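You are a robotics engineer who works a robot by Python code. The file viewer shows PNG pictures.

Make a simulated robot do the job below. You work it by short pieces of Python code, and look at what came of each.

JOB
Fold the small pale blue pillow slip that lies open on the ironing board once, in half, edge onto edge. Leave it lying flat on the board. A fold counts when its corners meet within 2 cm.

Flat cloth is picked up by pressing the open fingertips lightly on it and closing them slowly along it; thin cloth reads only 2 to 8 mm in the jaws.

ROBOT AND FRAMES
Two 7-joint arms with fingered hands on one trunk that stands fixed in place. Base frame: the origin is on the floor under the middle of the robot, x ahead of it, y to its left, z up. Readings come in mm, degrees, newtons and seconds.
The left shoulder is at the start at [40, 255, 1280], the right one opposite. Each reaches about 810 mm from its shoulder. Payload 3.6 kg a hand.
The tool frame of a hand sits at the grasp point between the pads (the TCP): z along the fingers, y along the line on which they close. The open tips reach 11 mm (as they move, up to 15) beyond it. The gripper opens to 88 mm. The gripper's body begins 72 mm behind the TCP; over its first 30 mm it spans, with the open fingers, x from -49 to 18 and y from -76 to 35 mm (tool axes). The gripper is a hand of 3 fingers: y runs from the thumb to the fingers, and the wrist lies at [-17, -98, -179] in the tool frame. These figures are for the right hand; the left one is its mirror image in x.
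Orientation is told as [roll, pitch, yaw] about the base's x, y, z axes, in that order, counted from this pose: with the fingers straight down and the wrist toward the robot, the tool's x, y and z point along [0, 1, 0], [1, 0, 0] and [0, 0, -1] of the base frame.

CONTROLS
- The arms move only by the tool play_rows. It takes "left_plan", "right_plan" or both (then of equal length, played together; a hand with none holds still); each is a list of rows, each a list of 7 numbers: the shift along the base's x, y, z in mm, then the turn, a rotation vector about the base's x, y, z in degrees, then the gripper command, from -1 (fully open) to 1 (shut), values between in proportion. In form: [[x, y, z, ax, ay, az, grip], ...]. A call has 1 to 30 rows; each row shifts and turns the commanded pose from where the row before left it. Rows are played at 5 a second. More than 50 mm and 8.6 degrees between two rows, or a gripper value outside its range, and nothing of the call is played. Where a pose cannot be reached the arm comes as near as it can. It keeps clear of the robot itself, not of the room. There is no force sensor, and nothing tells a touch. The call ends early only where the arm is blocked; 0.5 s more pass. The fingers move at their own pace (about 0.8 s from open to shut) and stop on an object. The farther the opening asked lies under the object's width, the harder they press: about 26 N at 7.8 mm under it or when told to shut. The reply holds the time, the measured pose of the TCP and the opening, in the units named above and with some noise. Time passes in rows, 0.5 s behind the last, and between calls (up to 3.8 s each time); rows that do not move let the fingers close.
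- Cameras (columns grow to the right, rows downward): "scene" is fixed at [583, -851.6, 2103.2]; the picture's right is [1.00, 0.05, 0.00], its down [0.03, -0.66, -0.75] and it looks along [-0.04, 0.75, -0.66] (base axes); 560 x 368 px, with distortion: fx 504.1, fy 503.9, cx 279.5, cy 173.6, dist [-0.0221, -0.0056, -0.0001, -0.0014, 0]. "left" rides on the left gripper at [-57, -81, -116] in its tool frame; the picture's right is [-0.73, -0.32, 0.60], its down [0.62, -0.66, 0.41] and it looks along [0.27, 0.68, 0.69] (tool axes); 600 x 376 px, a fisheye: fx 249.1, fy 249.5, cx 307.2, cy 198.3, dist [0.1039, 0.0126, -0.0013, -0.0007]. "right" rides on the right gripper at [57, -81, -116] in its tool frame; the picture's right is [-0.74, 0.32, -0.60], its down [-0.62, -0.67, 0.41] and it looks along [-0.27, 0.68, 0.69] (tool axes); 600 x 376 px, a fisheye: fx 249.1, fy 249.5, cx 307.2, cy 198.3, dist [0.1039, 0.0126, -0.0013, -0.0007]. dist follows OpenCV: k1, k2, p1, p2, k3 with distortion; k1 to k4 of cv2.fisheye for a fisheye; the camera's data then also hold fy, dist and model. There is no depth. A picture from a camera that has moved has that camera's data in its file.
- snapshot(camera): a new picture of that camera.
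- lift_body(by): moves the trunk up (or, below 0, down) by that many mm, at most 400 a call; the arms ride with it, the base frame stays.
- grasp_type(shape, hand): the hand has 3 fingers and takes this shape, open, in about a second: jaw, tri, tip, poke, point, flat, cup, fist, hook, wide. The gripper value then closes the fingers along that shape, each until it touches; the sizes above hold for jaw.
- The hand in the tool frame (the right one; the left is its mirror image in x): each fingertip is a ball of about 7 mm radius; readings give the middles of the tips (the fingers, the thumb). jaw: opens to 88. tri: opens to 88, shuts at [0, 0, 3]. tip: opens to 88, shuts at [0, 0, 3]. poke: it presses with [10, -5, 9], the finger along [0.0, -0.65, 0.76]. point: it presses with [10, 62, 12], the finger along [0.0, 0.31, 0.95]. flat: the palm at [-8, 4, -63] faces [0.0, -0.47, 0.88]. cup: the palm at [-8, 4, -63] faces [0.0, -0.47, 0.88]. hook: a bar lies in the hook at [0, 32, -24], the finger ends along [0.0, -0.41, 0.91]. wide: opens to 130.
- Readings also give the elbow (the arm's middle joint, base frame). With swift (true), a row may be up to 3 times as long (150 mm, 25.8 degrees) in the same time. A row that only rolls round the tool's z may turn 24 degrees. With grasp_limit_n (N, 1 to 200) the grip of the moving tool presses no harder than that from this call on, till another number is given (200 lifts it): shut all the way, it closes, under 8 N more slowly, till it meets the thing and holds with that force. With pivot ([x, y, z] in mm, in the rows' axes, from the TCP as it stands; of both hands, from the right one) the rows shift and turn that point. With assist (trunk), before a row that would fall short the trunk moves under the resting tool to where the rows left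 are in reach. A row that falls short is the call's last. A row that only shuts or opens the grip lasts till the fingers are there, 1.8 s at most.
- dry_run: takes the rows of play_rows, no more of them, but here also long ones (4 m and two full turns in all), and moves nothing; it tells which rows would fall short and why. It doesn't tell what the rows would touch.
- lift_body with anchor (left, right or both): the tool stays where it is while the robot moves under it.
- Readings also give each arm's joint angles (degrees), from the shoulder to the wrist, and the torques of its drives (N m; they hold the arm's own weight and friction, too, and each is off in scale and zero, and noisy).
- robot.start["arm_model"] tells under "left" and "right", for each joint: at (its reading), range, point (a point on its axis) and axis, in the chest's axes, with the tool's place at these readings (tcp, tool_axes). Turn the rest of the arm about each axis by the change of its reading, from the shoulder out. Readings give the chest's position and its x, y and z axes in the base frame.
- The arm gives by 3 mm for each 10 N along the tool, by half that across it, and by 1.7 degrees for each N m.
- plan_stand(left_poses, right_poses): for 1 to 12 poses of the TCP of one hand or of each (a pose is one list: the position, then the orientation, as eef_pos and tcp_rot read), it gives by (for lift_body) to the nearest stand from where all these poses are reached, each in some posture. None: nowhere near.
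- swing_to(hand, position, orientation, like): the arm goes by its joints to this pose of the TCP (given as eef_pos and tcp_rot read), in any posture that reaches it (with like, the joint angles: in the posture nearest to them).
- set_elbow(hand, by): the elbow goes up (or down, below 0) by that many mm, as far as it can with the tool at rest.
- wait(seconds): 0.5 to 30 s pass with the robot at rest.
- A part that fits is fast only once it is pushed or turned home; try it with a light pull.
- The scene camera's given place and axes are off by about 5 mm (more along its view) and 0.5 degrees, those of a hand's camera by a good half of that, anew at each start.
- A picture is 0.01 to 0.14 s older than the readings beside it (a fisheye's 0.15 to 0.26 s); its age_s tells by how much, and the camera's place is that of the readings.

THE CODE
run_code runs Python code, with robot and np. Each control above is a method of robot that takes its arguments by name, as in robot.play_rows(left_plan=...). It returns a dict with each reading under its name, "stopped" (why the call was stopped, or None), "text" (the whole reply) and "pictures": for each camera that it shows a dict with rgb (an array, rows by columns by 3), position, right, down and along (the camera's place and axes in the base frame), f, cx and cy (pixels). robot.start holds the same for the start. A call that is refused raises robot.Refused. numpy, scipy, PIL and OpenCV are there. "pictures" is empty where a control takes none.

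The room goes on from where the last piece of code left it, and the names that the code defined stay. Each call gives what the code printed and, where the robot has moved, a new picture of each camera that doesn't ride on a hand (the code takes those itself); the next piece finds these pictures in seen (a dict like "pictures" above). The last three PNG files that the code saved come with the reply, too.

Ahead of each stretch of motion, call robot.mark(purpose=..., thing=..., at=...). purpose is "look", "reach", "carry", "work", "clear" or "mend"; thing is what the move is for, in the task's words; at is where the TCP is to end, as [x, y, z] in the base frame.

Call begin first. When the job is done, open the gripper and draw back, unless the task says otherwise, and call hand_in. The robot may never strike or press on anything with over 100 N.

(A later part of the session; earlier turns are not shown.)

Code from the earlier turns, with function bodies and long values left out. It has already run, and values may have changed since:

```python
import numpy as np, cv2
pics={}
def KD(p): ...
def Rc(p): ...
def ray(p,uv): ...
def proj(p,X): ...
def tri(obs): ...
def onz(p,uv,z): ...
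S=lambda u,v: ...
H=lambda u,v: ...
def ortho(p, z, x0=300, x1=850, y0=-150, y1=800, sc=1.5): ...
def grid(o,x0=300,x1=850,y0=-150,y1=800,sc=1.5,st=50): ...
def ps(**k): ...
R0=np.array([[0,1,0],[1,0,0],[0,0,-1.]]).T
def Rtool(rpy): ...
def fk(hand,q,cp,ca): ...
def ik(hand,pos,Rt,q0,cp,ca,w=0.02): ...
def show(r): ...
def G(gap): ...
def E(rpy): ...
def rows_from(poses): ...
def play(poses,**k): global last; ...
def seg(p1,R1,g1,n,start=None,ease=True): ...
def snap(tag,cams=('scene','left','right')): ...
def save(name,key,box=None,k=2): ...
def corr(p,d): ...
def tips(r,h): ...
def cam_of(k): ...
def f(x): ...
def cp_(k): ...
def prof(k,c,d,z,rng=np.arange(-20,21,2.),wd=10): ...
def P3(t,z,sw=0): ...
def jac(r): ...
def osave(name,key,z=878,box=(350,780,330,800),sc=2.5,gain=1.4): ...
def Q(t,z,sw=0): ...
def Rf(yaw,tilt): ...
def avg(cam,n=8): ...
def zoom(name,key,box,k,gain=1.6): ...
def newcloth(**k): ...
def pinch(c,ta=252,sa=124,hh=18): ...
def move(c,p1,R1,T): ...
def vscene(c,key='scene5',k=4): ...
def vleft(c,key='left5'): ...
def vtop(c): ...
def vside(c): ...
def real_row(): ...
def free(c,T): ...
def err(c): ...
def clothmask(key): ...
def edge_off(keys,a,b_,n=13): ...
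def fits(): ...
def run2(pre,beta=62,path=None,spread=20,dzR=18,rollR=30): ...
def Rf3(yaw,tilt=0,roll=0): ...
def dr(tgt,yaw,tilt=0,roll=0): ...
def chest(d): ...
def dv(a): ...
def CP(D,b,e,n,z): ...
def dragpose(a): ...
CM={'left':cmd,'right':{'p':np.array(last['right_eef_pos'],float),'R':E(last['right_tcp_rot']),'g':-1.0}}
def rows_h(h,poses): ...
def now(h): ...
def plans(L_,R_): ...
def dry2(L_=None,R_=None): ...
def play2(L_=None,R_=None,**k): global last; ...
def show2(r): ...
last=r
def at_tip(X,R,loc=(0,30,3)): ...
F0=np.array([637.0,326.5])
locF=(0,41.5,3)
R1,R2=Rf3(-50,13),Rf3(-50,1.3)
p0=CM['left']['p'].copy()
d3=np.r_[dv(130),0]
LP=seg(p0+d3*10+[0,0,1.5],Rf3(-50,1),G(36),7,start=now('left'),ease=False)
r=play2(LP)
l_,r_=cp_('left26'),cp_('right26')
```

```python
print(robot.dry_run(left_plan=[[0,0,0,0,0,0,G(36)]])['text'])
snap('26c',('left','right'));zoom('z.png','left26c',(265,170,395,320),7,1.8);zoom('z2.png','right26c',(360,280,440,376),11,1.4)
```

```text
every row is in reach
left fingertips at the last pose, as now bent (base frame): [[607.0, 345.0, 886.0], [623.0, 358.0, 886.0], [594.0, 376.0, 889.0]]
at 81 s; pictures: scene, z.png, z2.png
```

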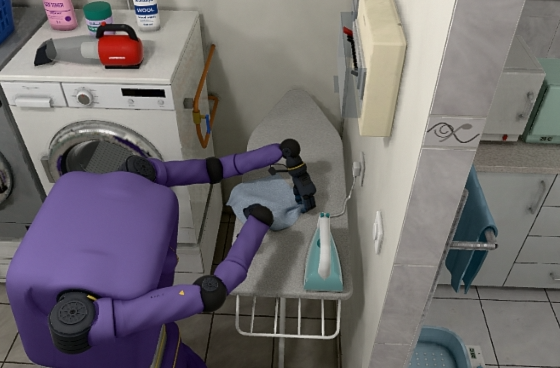

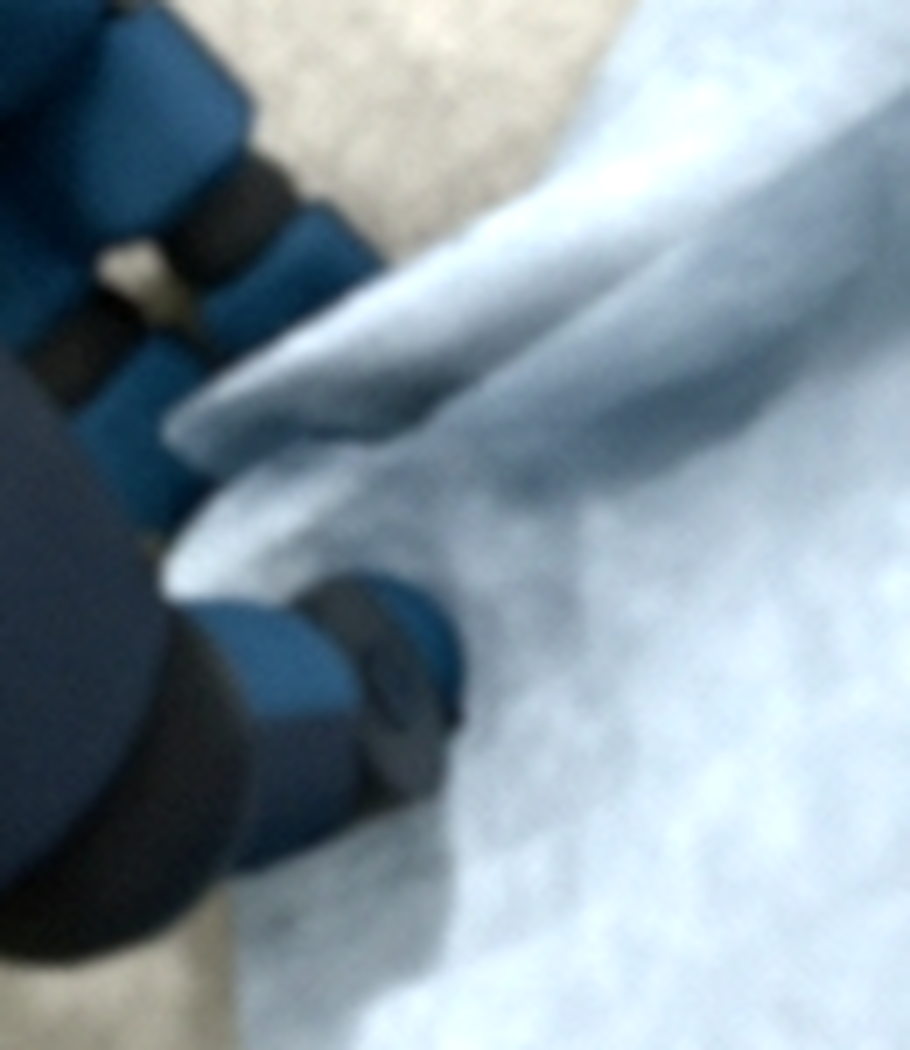

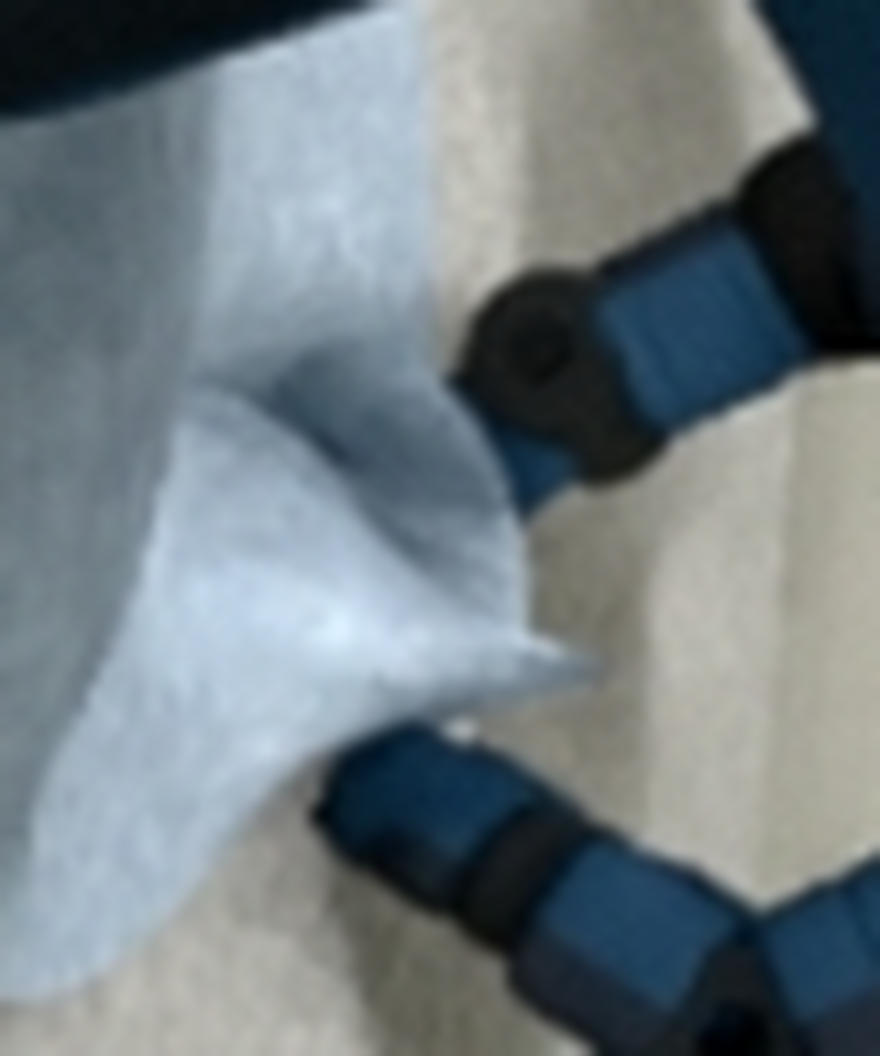

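```python
import inspect
print(CM)
snap('_c0',['scene','left','right'])
save('a.png','left_c0',(0,0,600,376),2)
save('b.png','scene_c0',(0,0,560,368),2)
save('c.png','right_c0',(0,0,600,376),2)
```

```text
{'left': {'p': array([603.94705358, 365.89096764, 885.94075217]), 'R': Rotation.from_matrix(array([[ 6.42689710e-01,  7.66044443e-01,  1.12181906e-02],
                            [-7.65927771e-01,  6.42787610e-01, -1.33693190e-02],
                            [-1.74524064e-02, -8.67361738e-19,  9.99847695e-01]])), 'g': 0.18181818181818177}, 'right': {'p': array([451.75166593, 265.70085131, 889.        ]), 'R': Rotation.from_matrix(array([[-0.46597219, -0.86767001, -0.17325899],
                            [ 0.87636624, -0.42562468, -0.2254459 ],
                            [ 0.12186934, -0.25688985,  0.95872596]])), 'g': 1.0}}
at 81 s; pictures: a.png, b.png, c.png
```

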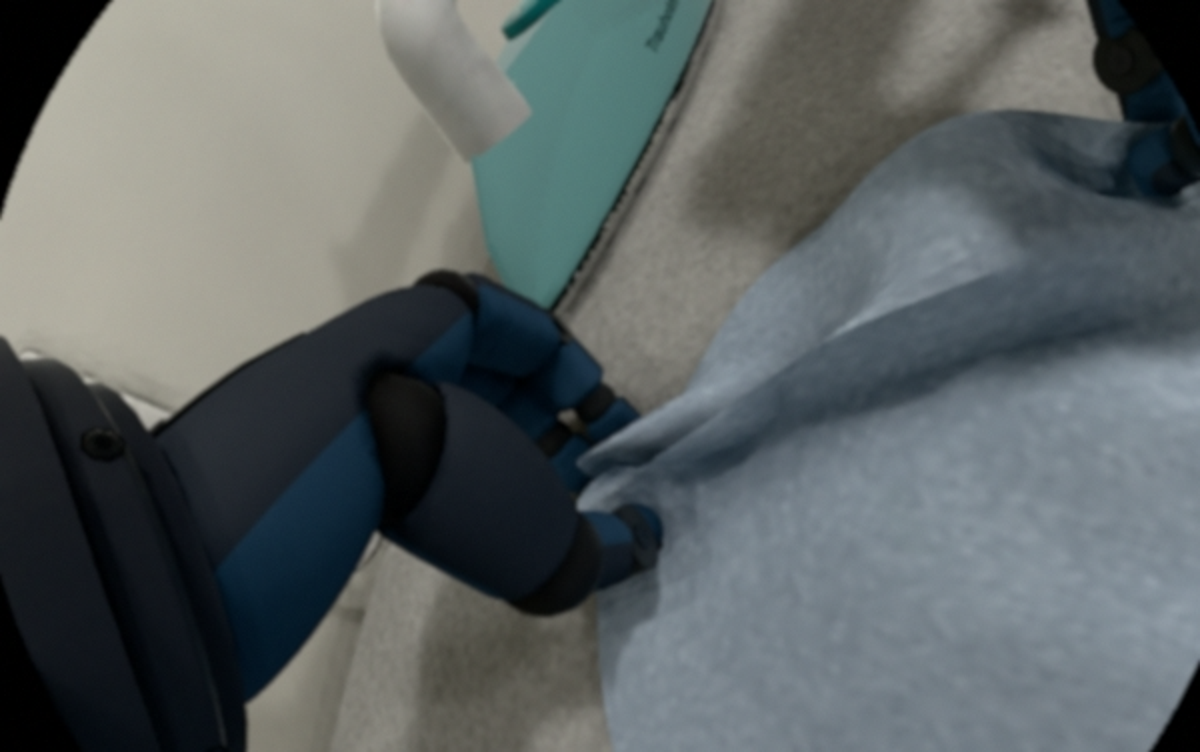

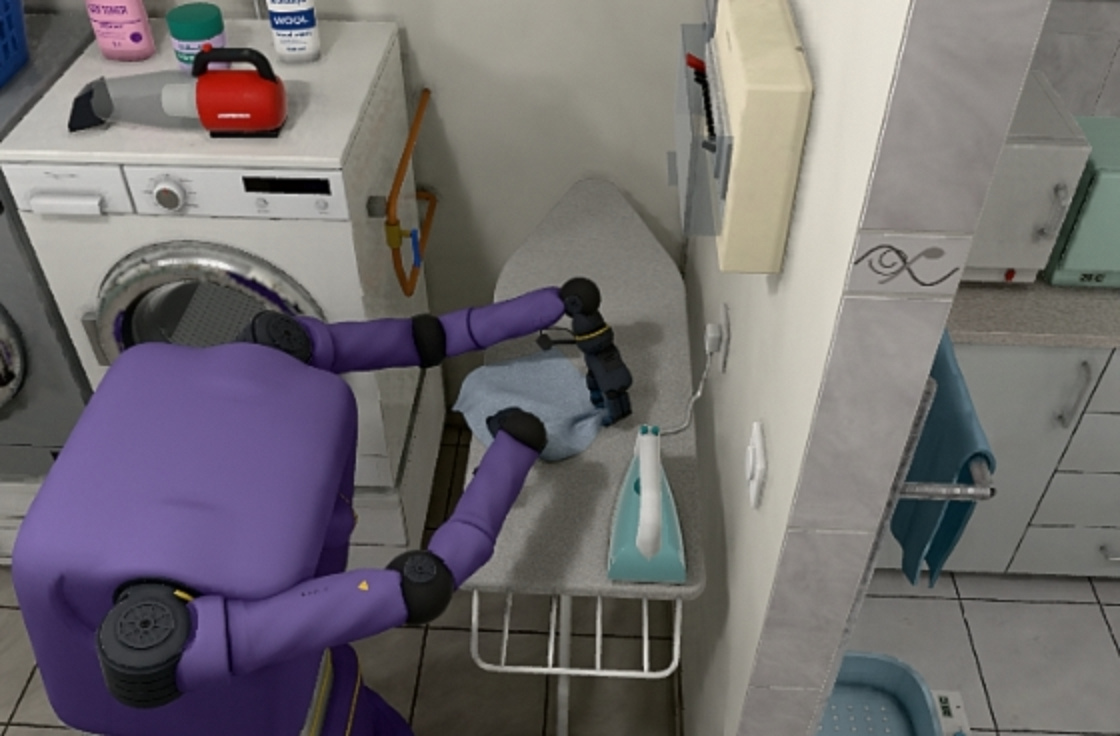

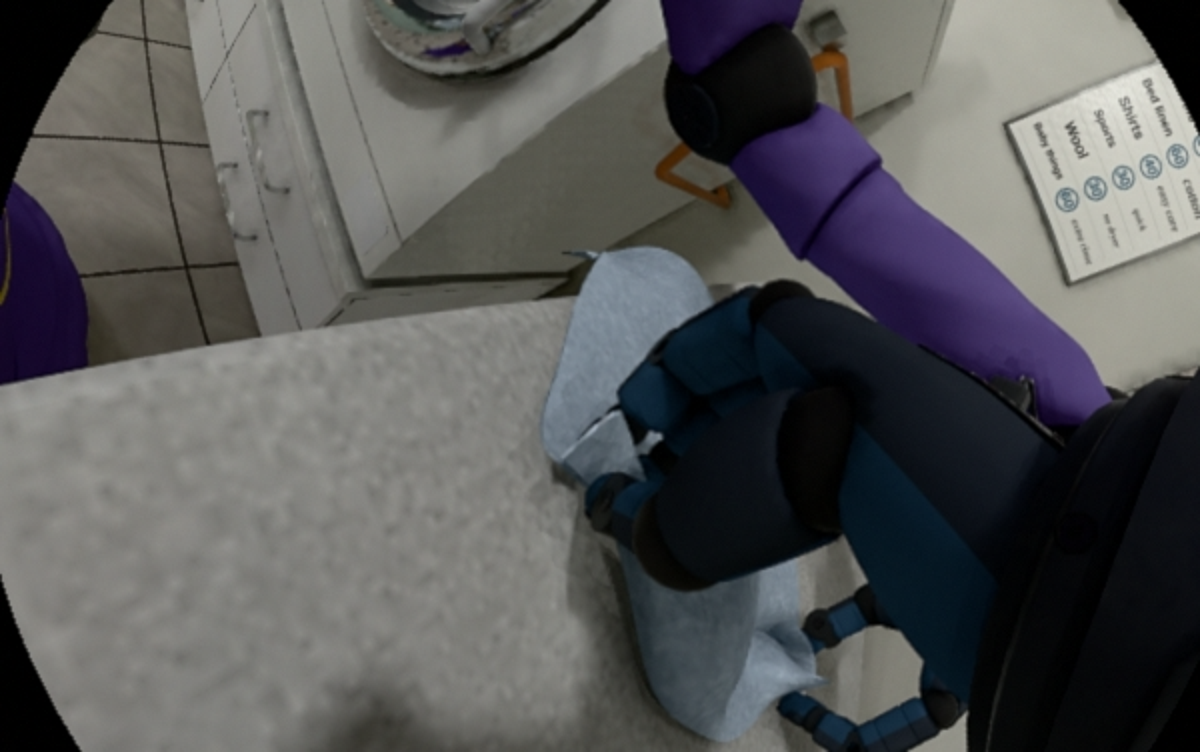

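```python
pics['La']=avg('left',8);pics['Ra']=avg('right',8)
zoom('a.png','La',(250,150,450,320),6,1.8)
zoom('b.png','Ra',(320,270,480,376),7,1.6)
osave('c.png','La',z=881,box=(400,700,230,530),sc=3)
r=last;show2(r);print(tips(r,'left'),tips(r,'right'));print(r['left_fingertips'])
```

```text
t 80.6 stopped None chest [71.3, 1.6, 1105.6]
left [604.5, 366.5, 891.2] cmd [603.9 365.9 885.9] [0.0, 0.9, -49.9] gap 33.7 elbow [288.2, 453.1, 962.6]
   q [58.1, 41.4, -18.2, 77.9, 71.0, -89.0, -38.6] tq [10.97, 4.42, 2.69, 2.81, 0.23, 0.26, 0.1]
right [453.6, 265.0, 892.4] cmd [451.8 265.7 889. ] [-15.0, -7.1, 118.2] gap 6.9 elbow [366.7, -122.6, 1055.9]
   q [90.5, -19.8, -84.9, 53.7, 103.8, -51.5, -58.5] tq [14.0, -1.78, 3.41, 0.92, 0.19, -0.13, -0.04]
[[611.80459192 342.76629737 888.44059852]
 [626.89463051 355.89624037 886.94549576]
 [591.03234149 382.64860833 889.63008806]] [[439.82252624 270.30216106 888.3740461 ]
 [456.7894944  279.13144262 893.5088079 ]
 [452.76125742 263.93237924 892.72664475]]
[[-9.7, 22.9, 2.4], [10.3, 22.6, 3.9], [0.1, -21.0, 1.9]]
at 81 s; pictures: a.png, b.png, c.png
```

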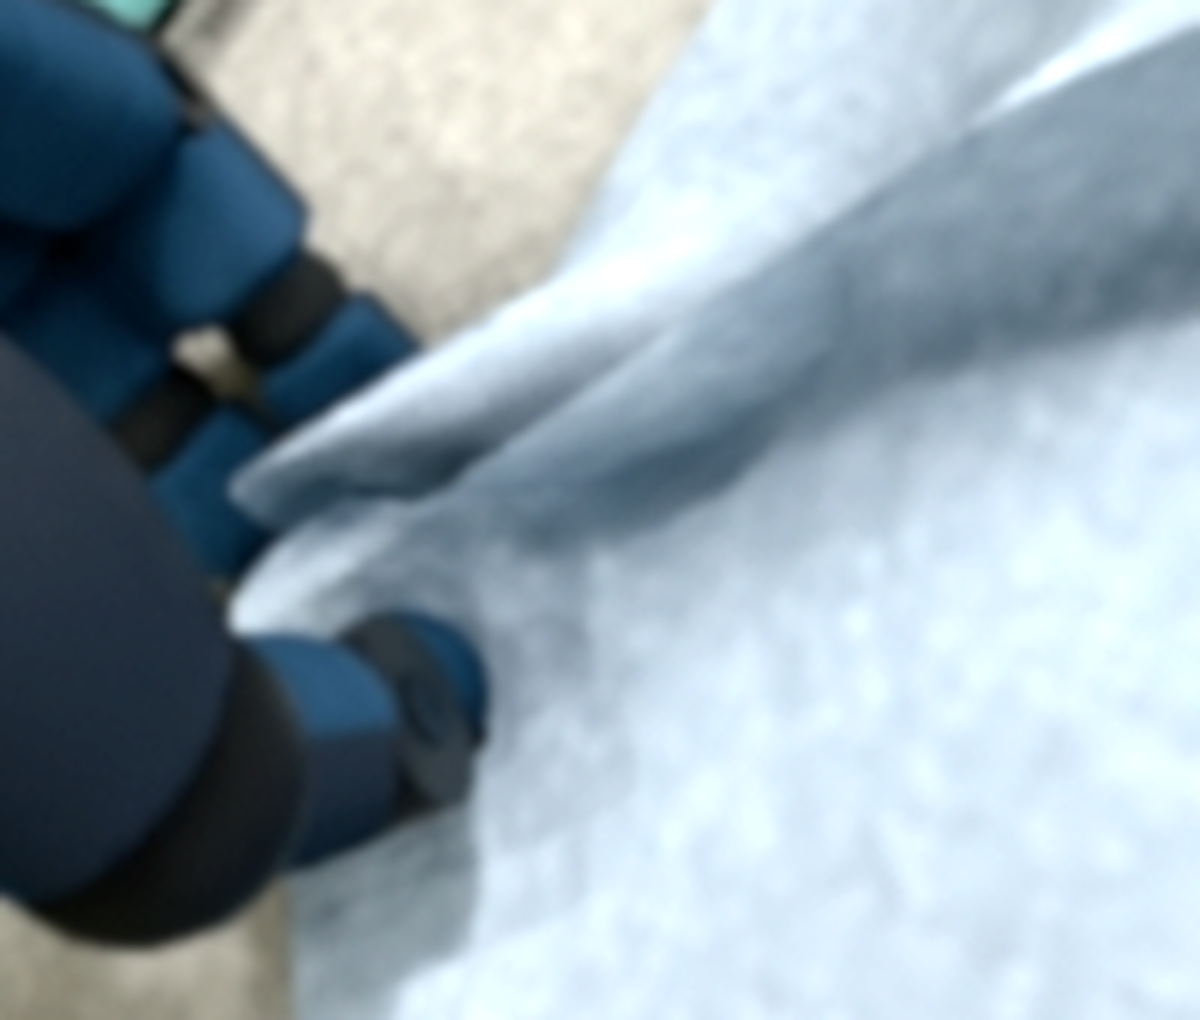

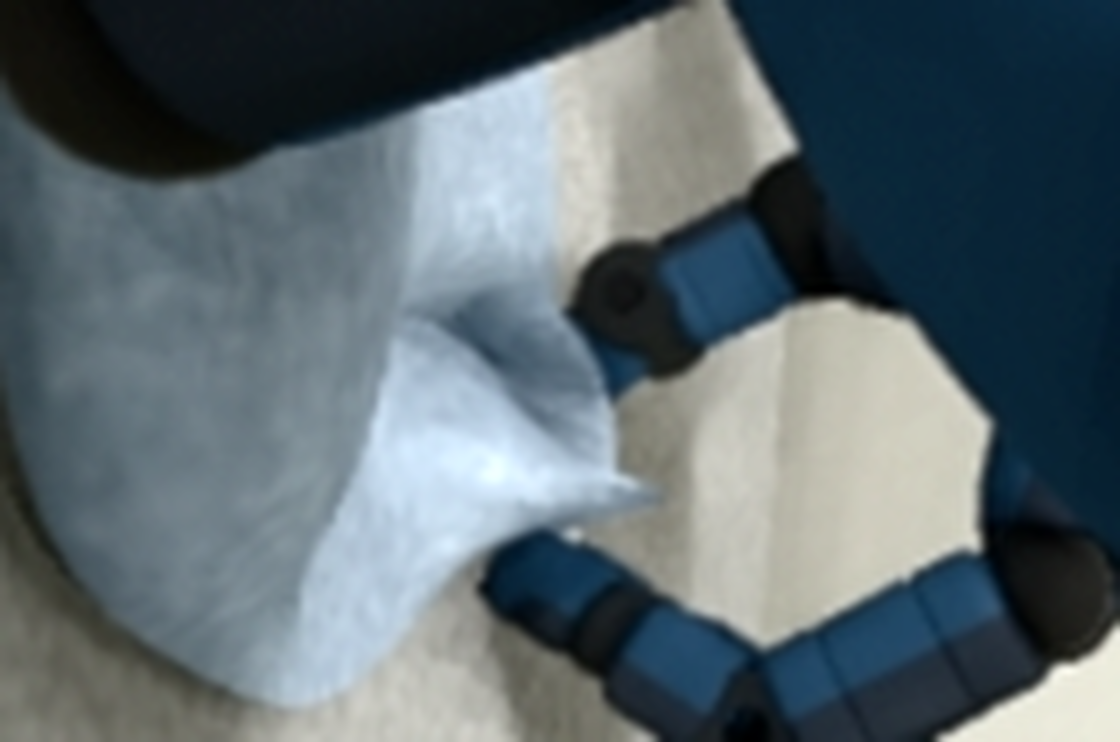

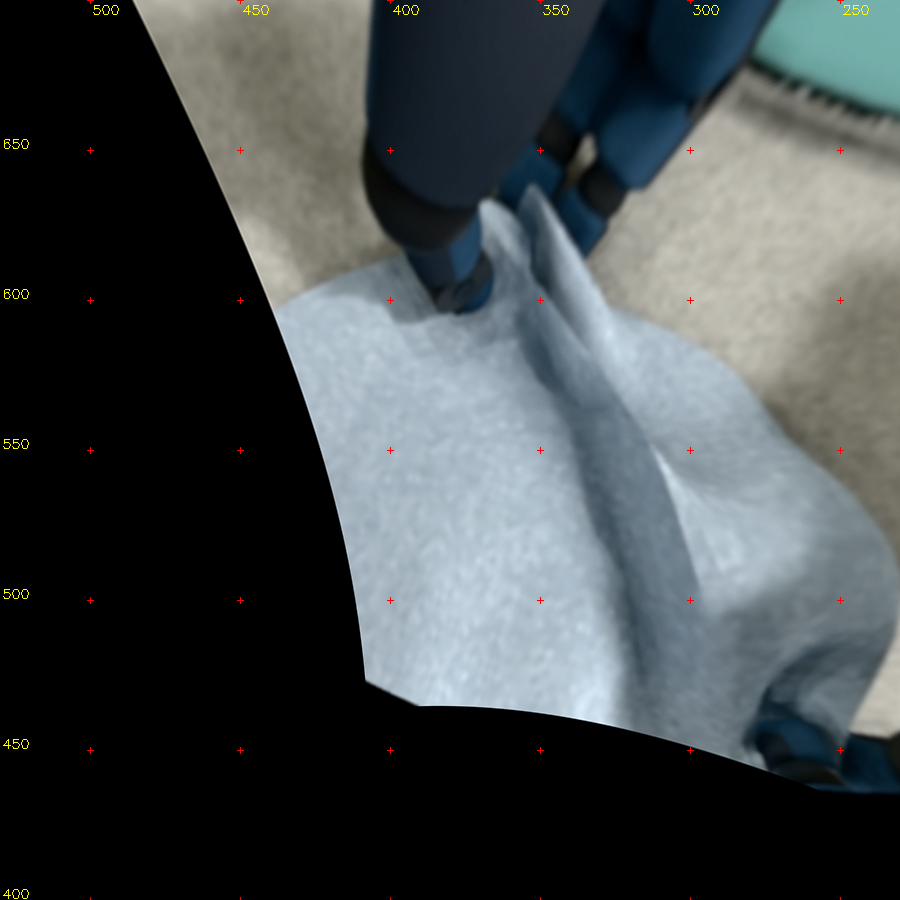

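```python
robot.mark(purpose='mend',thing='corner of the pillow slip',at=[596,375,886])
p0,Ra,g0=now('left')
LP=[]
for i,gp in enumerate([40,44,48,52,56,60]):
    R_=Rf3(-50,1-0.5*(i+1)/6)
    p=p0+dv(130)*(gp-36)/2 if len(dv(130))==3 else None
    LP.append((p,R_,G(gp)))
print([(q[0].round(1),round(q[2],2)) for q in LP])
r=play2(LP,None);show2(r);print(tips(r,'left'))
pics['Lb']=avg('left',6);pics['Rb']=avg('right',6)
zoom('a.png','Lb',(250,150,450,320),6,1.8)
zoom('b.png','Rb',(320,270,480,376),7,1.6)
```

```text
Traceback (most recent call last):
  File "code72", line 8, in <module>
    print([(q[0].round(1),round(q[2],2)) for q in LP])
            ^^^^^^^^^^
AttributeError: 'NoneType' object has no attribute 'round'
at 81 s; pictures: none, as the robot has not moved
```

```python
def d3(a): return np.array([np.cos(np.radians(a)),np.sin(np.radians(a)),0.])
robot.mark(purpose='mend',thing='corner of the pillow slip',at=[596,375,886])
p0,Ra,g0=now('left')
LP=[]
for i,gp in enumerate([40,44,48,52,56,60]):
    R_=Rf3(-50,1-0.5*(i+1)/6)
    LP.append((p0+d3(130)*(gp-36)/2,R_,G(gp)))
print([(q[0].round(1),round(q[2],2)) for q in LP])
r=play2(LP,None);show2(r);print(tips(r,'left'))
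pics['Lb']=avg('left',6);pics['Rb']=avg('right',6)
zoom('a.png','Lb',(250,150,450,320),6,1.8)
zoom('b.png','Rb',(320,270,480,376),7,1.6)
```

```text
[(array([602.7, 367.4, 885.9]), 0.09), (array([601.4, 369. , 885.9]), 0.0), (array([600.1, 370.5, 885.9]), -0.09), (array([598.8, 372. , 885.9]), -0.18), (array([597.5, 373.6, 885.9]), -0.27), (array([596.2, 375.1, 885.9]), -0.36)]
t 83.0 stopped None chest [71.6, 1.5, 1105.6]
left [594.4, 373.8, 890.1] cmd [596.2 375.1 885.9] [0.0, 0.4, -50.1] gap 63.2 elbow [275.2, 461.0, 960.8]
   q [56.2, 43.0, -16.6, 79.5, 72.5, -88.9, -39.0] tq [10.27, 6.09, 3.45, 2.22, -0.08, -0.12, -0.03]
right [453.7, 264.8, 892.4] cmd [451.8 265.7 889. ] [-15.0, -7.1, 118.2] gap 6.9 elbow [366.7, -122.6, 1055.9]
   q [90.5, -19.8, -84.9, 53.8, 103.8, -51.5, -58.5] tq [13.26, -2.02, 3.19, 0.51, 0.1, -0.07, -0.05]
[[612.16740201 338.363809   887.43058184]
 [626.60299656 349.00457419 886.92291464]
 [566.83452798 407.07972841 888.40163918]]
at 83 s; pictures: scene, a.png, b.png
```

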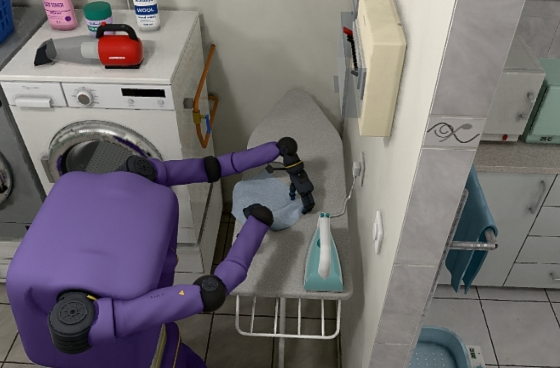

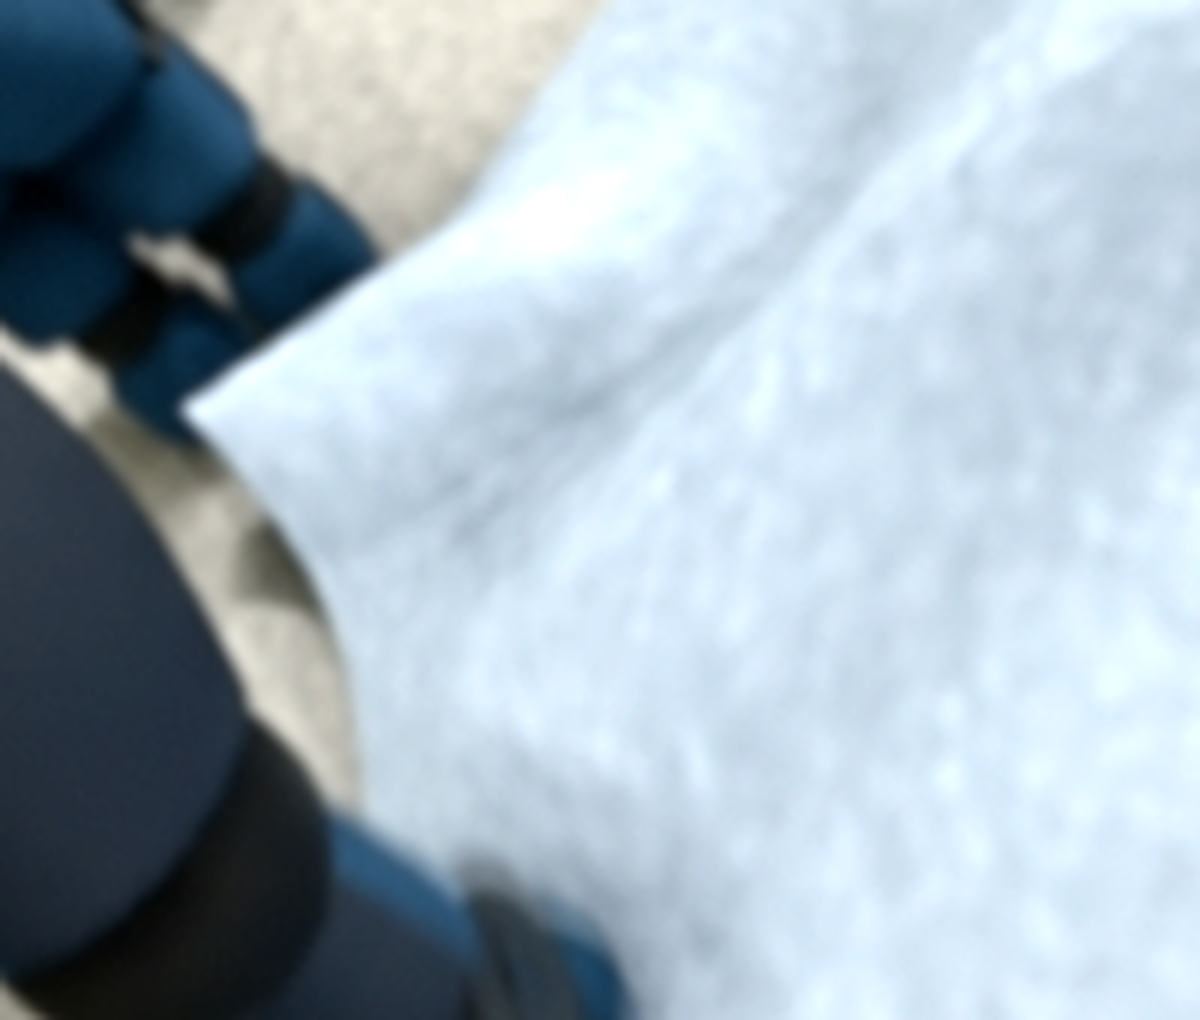

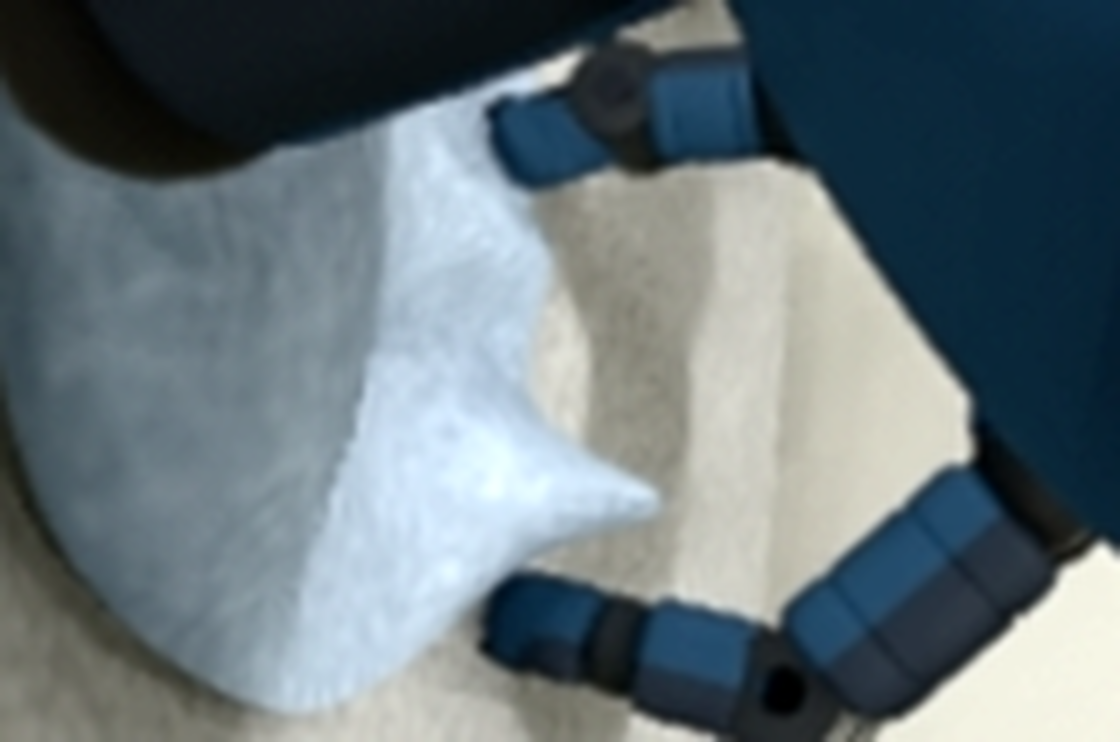

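```python
def Z(box,k,u,v): return np.array([box[0]+(u+0.5)/k-0.5,box[1]+(v+0.5)/k-0.5])
cl=cp_('Lb');cr=cp_('Rb')
bl=(250,150,450,320);br=(320,270,480,376)
print('tip',tri([(cl,Z(bl,6,182,405)),(cr,Z(br,7,662,498))]))
for nm,uv in [('e1',(460,215)),('e2',(520,135)),('s1',(320,585)),('s2',(350,690)),('s3',(365,810))]:
    print(nm,[onz(cl,Z(bl,6,*uv),z).round(0) for z in (879,885,892)])
# project finger tips
T=tips(last,'left')
for X in T:
    print(X.round(0),(np.array(proj(cl,X)).ravel()-bl[:2])*6,(np.array(proj(cr,X)).ravel()-br[:2])*7)
save('a.png','Lb',(0,0,600,376),2)
osave('b.png','Lb',z=881,box=(400,700,230,530),sc=3)
```

```text
tip (array([613.2, 362.7, 904.7]), array([3.2, 3.2]))
e1 [array([607., 327., 879.]), array([602., 330., 885.]), array([597., 334., 892.])]
e2 [array([601., 317., 879.]), array([596., 320., 885.]), array([591., 325., 892.])]
s1 [array([615., 373., 879.]), array([610., 374., 885.]), array([604., 376., 892.])]
s2 [array([608., 384., 879.]), array([603., 385., 885.]), array([597., 386., 892.])]
s3 [array([602., 397., 879.]), array([597., 397., 885.]), array([592., 397., 892.])]
[612. 338. 887.] [363.72633545 273.07348461] [538.7685287  627.37469114]
[627. 349. 887.] [253.12057675 362.10369417] [573.36454804 644.76435767]
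[567. 407. 888.] [591.50966095 974.05260972] [533.57924628 117.50915112]
at 83 s; pictures: a.png, b.png
```

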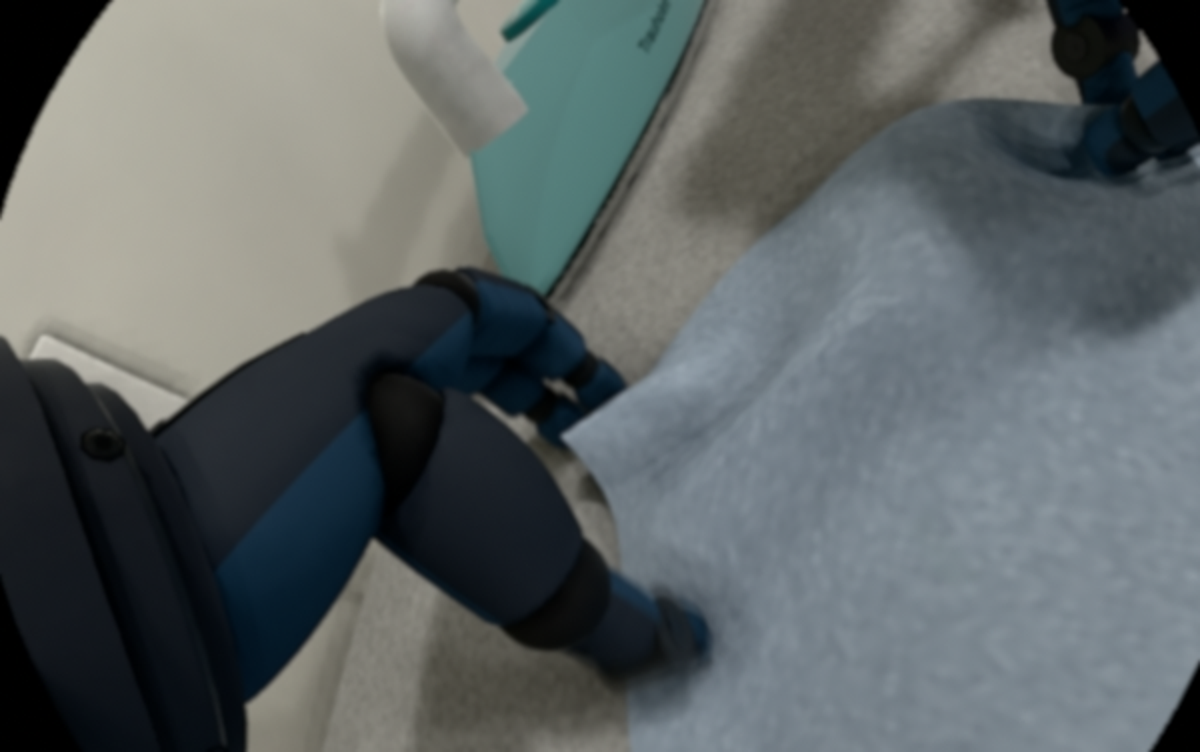

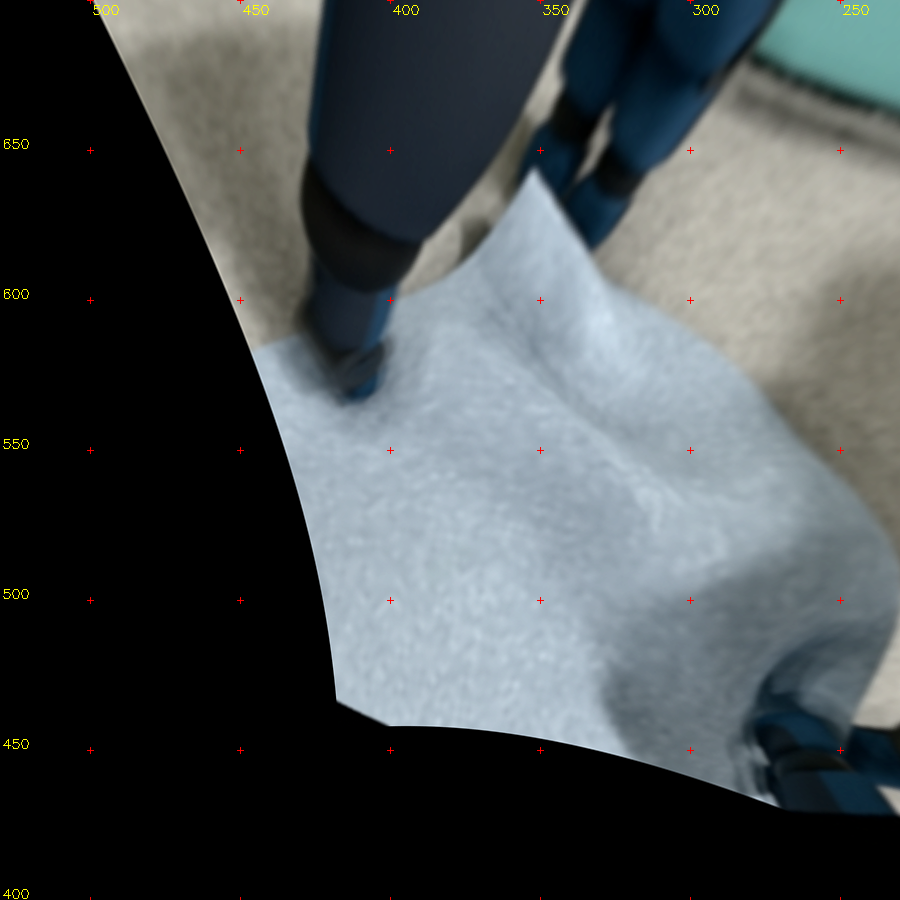

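```python
robot.mark(purpose='reach',thing='far corner of the pillow slip',at=[604,360,886])
p0,Ra,g0=now('left')
X=p0+Ra.as_matrix()@R0@np.array([0,37.5,3.])
print(X)
LP=[]
for i,(tl,gp) in enumerate([(4,60),(8,54),(9,46),(9,39),(5,33),(0.5,28)]):
    R_=Rf3(-50,tl)
    Xi=X-d3(40)*2.0*(i+1)/6+d3(130)*3*(i+1)/6
    LP.append((at_tip(Xi,R_,(0,7.5+gp/2,3)),R_,G(gp)))
pe=LP[-1][0]
for gp in [22,16,10,4,0,0]: LP.append((pe,Rf3(-50,0.5),G(gp)))
for q in LP:
    gp=(1-q[2])*44
    th=q[0]+q[1].as_matrix()@R0@np.array([0,-7.5-gp/2,2.])
    print(q[0].round(1),round(gp),'thumb',th.round(1),'u,v',round(th@d3(40)),round(th@d3(130)))
r=play2(LP,None);show2(r);print(tips(r,'left'))
pics['Lc']=avg('left',6);pics['Rc']=avg('right',6)
zoom('a.png','Lc',(250,150,450,320),6,1.8)
zoom('b.png','Rc',(320,270,480,376),7,1.6)
```

```text
[620.32039188 346.3779829  882.61362132]
[595.8 375.  888.2] 60 thumb [571.7 403.8 888.8] u,v 698 -58
[597.5 372.6 890.4] 54 thumb [575.3 399.  893.2] u,v 697 -64
[599.5 369.6 890.3] 46 thumb [580.  392.9 893.1] u,v 697 -72
[601.2 367.1 889.8] 39 thumb [583.8 387.8 892. ] u,v 697 -78
[602.2 365.3 887.7] 33 thumb [586.8 383.8 887.8] u,v 696 -83
[603.1 363.8 885.8] 28 thumb [589.2 380.3 884. ] u,v 696 -87
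[603.1 363.8 885.8] 22 thumb [591.2 378.  884. ] u,v 696 -90
[603.1 363.8 885.8] 16 thumb [593.1 375.7 883.9] u,v 696 -93
[603.1 363.8 885.8] 10 thumb [595.  373.4 883.9] u,v 696 -96
[603.1 363.8 885.8] 4 thumb [596.9 371.1 883.9] u,v 696 -99
[603.1 363.8 885.8] 0 thumb [598.2 369.6 883.9] u,v 696 -101
[603.1 363.8 885.8] 0 thumb [598.2 369.6 883.9] u,v 696 -101
t 86.8 stopped None chest [71.4, 1.7, 1105.6]
left [602.3, 363.2, 889.8] cmd [603.1 363.8 885.8] [0.3, 0.3, -50.0] gap 5.7 elbow [283.3, 454.6, 960.1]
   q [57.3, 41.4, -17.8, 78.8, 71.2, -88.4, -38.3] tq [11.87, 5.53, 3.19, 2.41, -0.06, 0.06, 0.01]
right [452.2, 266.0, 891.7] cmd [451.8 265.7 889. ] [-15.0, -7.2, 118.3] gap 6.8 elbow [366.7, -122.6, 1055.9]
   q [90.4, -19.8, -84.9, 53.8, 103.9, -51.5, -58.5] tq [14.17, -1.36, 3.0, 0.2, -0.15, -0.16, -0.12]
[[599.43650983 350.75499861 888.40631262]
 [614.5800635  363.20427057 887.90790536]
 [602.80301164 365.70379336 890.81882191]]
at 87 s; pictures: scene, a.png, b.png
```

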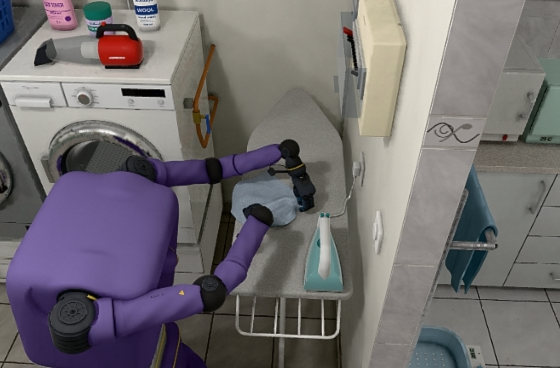

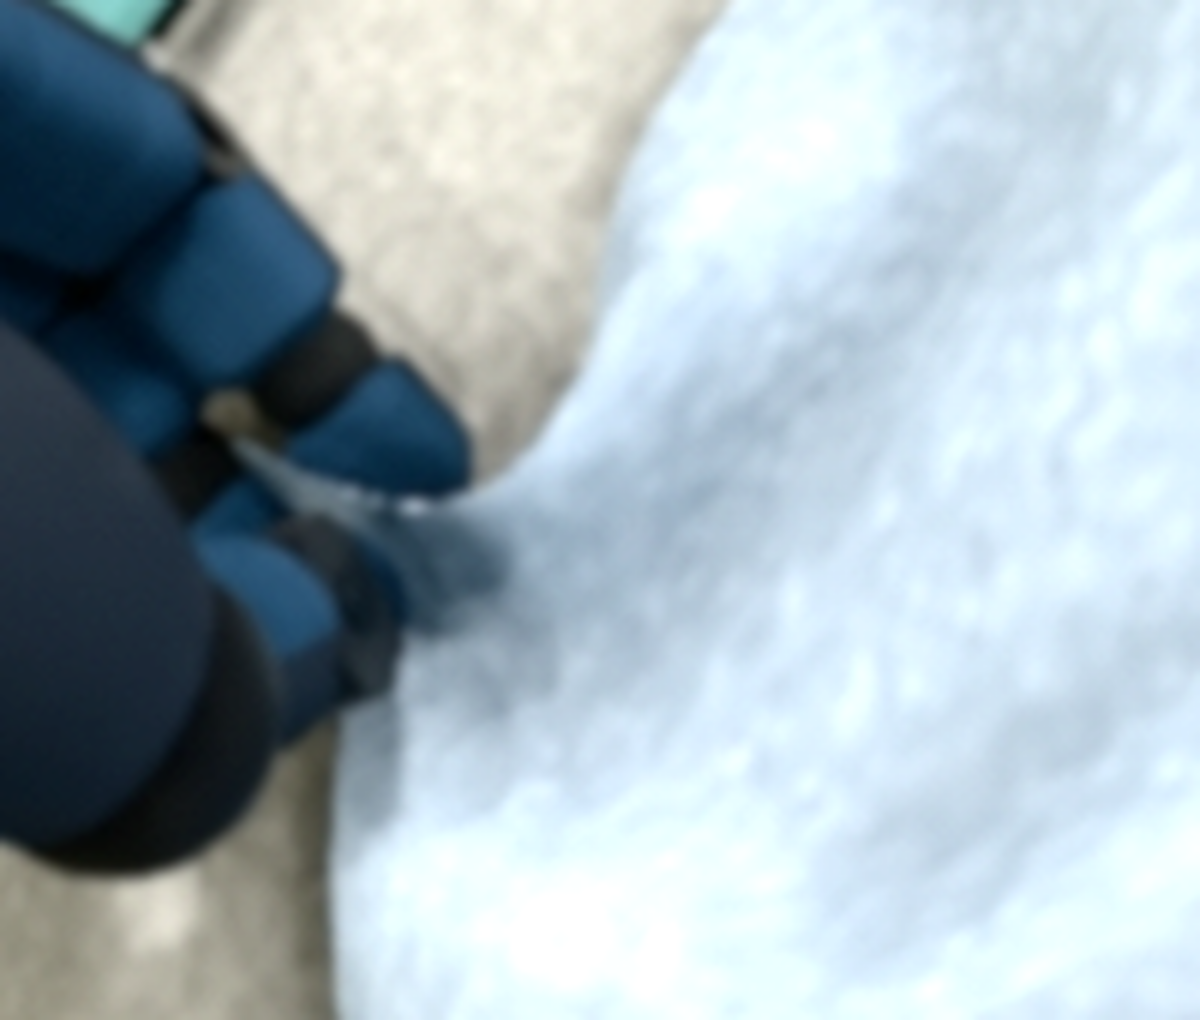

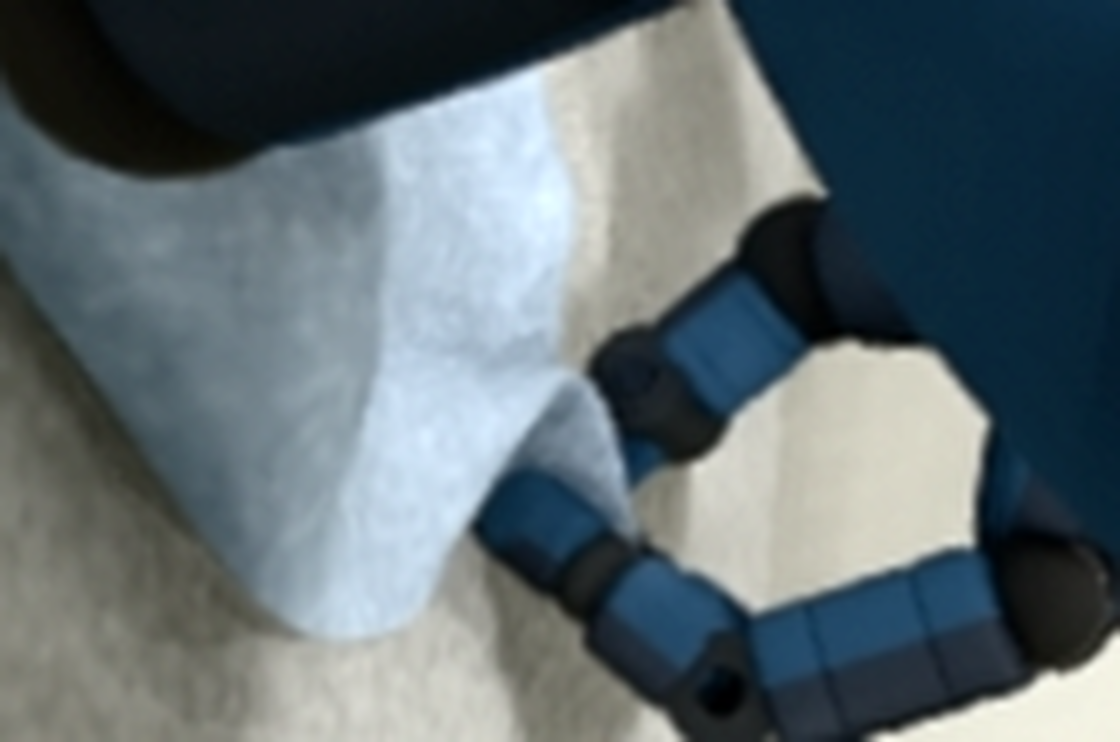

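```python
pics['Rc']=avg('right',12);pics['Lc']=avg('left',12)
zoom('a.png','Rc',(250,170,370,290),8,1.8)
zoom('b.png','Lc',(480,0,600,130),8,2.0)
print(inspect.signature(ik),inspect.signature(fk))
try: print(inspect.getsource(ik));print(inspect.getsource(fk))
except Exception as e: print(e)
import os;print(os.getcwd(),os.listdir('.'))
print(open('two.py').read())
```

```text
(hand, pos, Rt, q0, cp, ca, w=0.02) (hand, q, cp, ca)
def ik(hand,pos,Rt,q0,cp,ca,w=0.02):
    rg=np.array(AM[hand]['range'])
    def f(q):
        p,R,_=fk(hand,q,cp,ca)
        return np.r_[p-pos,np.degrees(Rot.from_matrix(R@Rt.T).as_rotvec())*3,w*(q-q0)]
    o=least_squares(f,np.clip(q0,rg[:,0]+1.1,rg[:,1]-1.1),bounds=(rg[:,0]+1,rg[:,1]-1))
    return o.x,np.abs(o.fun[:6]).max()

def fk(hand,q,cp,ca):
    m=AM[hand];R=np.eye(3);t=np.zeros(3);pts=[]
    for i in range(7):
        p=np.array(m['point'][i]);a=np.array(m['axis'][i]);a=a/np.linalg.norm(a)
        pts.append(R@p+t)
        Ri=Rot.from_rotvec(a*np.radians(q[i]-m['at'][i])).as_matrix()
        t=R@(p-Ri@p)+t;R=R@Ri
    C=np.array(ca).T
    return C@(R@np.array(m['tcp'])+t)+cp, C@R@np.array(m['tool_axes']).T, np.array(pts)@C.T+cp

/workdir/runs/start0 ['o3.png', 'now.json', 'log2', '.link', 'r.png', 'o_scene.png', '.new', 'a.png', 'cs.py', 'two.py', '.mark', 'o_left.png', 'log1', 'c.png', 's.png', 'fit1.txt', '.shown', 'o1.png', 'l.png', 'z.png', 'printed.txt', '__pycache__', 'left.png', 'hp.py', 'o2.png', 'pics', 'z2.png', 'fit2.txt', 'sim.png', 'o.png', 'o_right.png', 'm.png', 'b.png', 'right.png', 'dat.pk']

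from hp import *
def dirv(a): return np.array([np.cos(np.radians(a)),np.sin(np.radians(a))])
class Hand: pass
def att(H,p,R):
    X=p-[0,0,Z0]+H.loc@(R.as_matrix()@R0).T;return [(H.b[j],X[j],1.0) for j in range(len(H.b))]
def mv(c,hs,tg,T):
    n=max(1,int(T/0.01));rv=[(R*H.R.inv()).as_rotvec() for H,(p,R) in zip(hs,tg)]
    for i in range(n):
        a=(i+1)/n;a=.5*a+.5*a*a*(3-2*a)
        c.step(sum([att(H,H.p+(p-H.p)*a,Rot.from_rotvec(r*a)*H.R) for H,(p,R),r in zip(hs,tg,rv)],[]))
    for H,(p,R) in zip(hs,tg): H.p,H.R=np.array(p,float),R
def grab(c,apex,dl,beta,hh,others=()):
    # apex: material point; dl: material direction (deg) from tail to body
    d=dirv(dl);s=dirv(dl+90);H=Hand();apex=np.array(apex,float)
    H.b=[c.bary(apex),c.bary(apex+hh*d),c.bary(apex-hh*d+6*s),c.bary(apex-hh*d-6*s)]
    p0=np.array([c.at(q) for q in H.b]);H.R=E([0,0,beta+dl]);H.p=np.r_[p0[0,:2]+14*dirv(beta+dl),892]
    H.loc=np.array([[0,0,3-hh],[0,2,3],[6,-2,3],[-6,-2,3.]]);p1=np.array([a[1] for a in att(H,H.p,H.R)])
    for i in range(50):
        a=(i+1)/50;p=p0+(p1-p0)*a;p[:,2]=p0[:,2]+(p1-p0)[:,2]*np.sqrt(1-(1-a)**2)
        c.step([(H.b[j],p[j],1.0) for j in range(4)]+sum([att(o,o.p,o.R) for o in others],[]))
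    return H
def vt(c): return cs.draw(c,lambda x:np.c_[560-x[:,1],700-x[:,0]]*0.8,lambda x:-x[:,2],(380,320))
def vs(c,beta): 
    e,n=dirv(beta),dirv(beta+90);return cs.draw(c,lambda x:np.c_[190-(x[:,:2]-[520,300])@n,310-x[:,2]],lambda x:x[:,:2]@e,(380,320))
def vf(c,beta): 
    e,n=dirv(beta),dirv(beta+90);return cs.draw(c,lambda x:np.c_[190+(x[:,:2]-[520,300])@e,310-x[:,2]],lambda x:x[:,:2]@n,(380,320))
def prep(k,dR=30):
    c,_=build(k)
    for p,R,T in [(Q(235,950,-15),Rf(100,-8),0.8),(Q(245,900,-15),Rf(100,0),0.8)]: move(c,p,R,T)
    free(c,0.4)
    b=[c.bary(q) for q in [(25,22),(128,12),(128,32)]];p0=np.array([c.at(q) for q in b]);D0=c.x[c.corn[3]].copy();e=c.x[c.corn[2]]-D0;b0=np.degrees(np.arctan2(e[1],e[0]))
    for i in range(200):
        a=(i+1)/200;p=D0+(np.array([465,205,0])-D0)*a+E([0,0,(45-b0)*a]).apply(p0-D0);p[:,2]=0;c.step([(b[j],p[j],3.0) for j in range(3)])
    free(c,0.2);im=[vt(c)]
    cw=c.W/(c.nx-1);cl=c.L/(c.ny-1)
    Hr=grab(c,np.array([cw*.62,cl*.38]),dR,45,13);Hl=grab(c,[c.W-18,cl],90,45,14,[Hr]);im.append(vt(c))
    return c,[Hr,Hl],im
at 87 s; pictures: a.png, b.png
```

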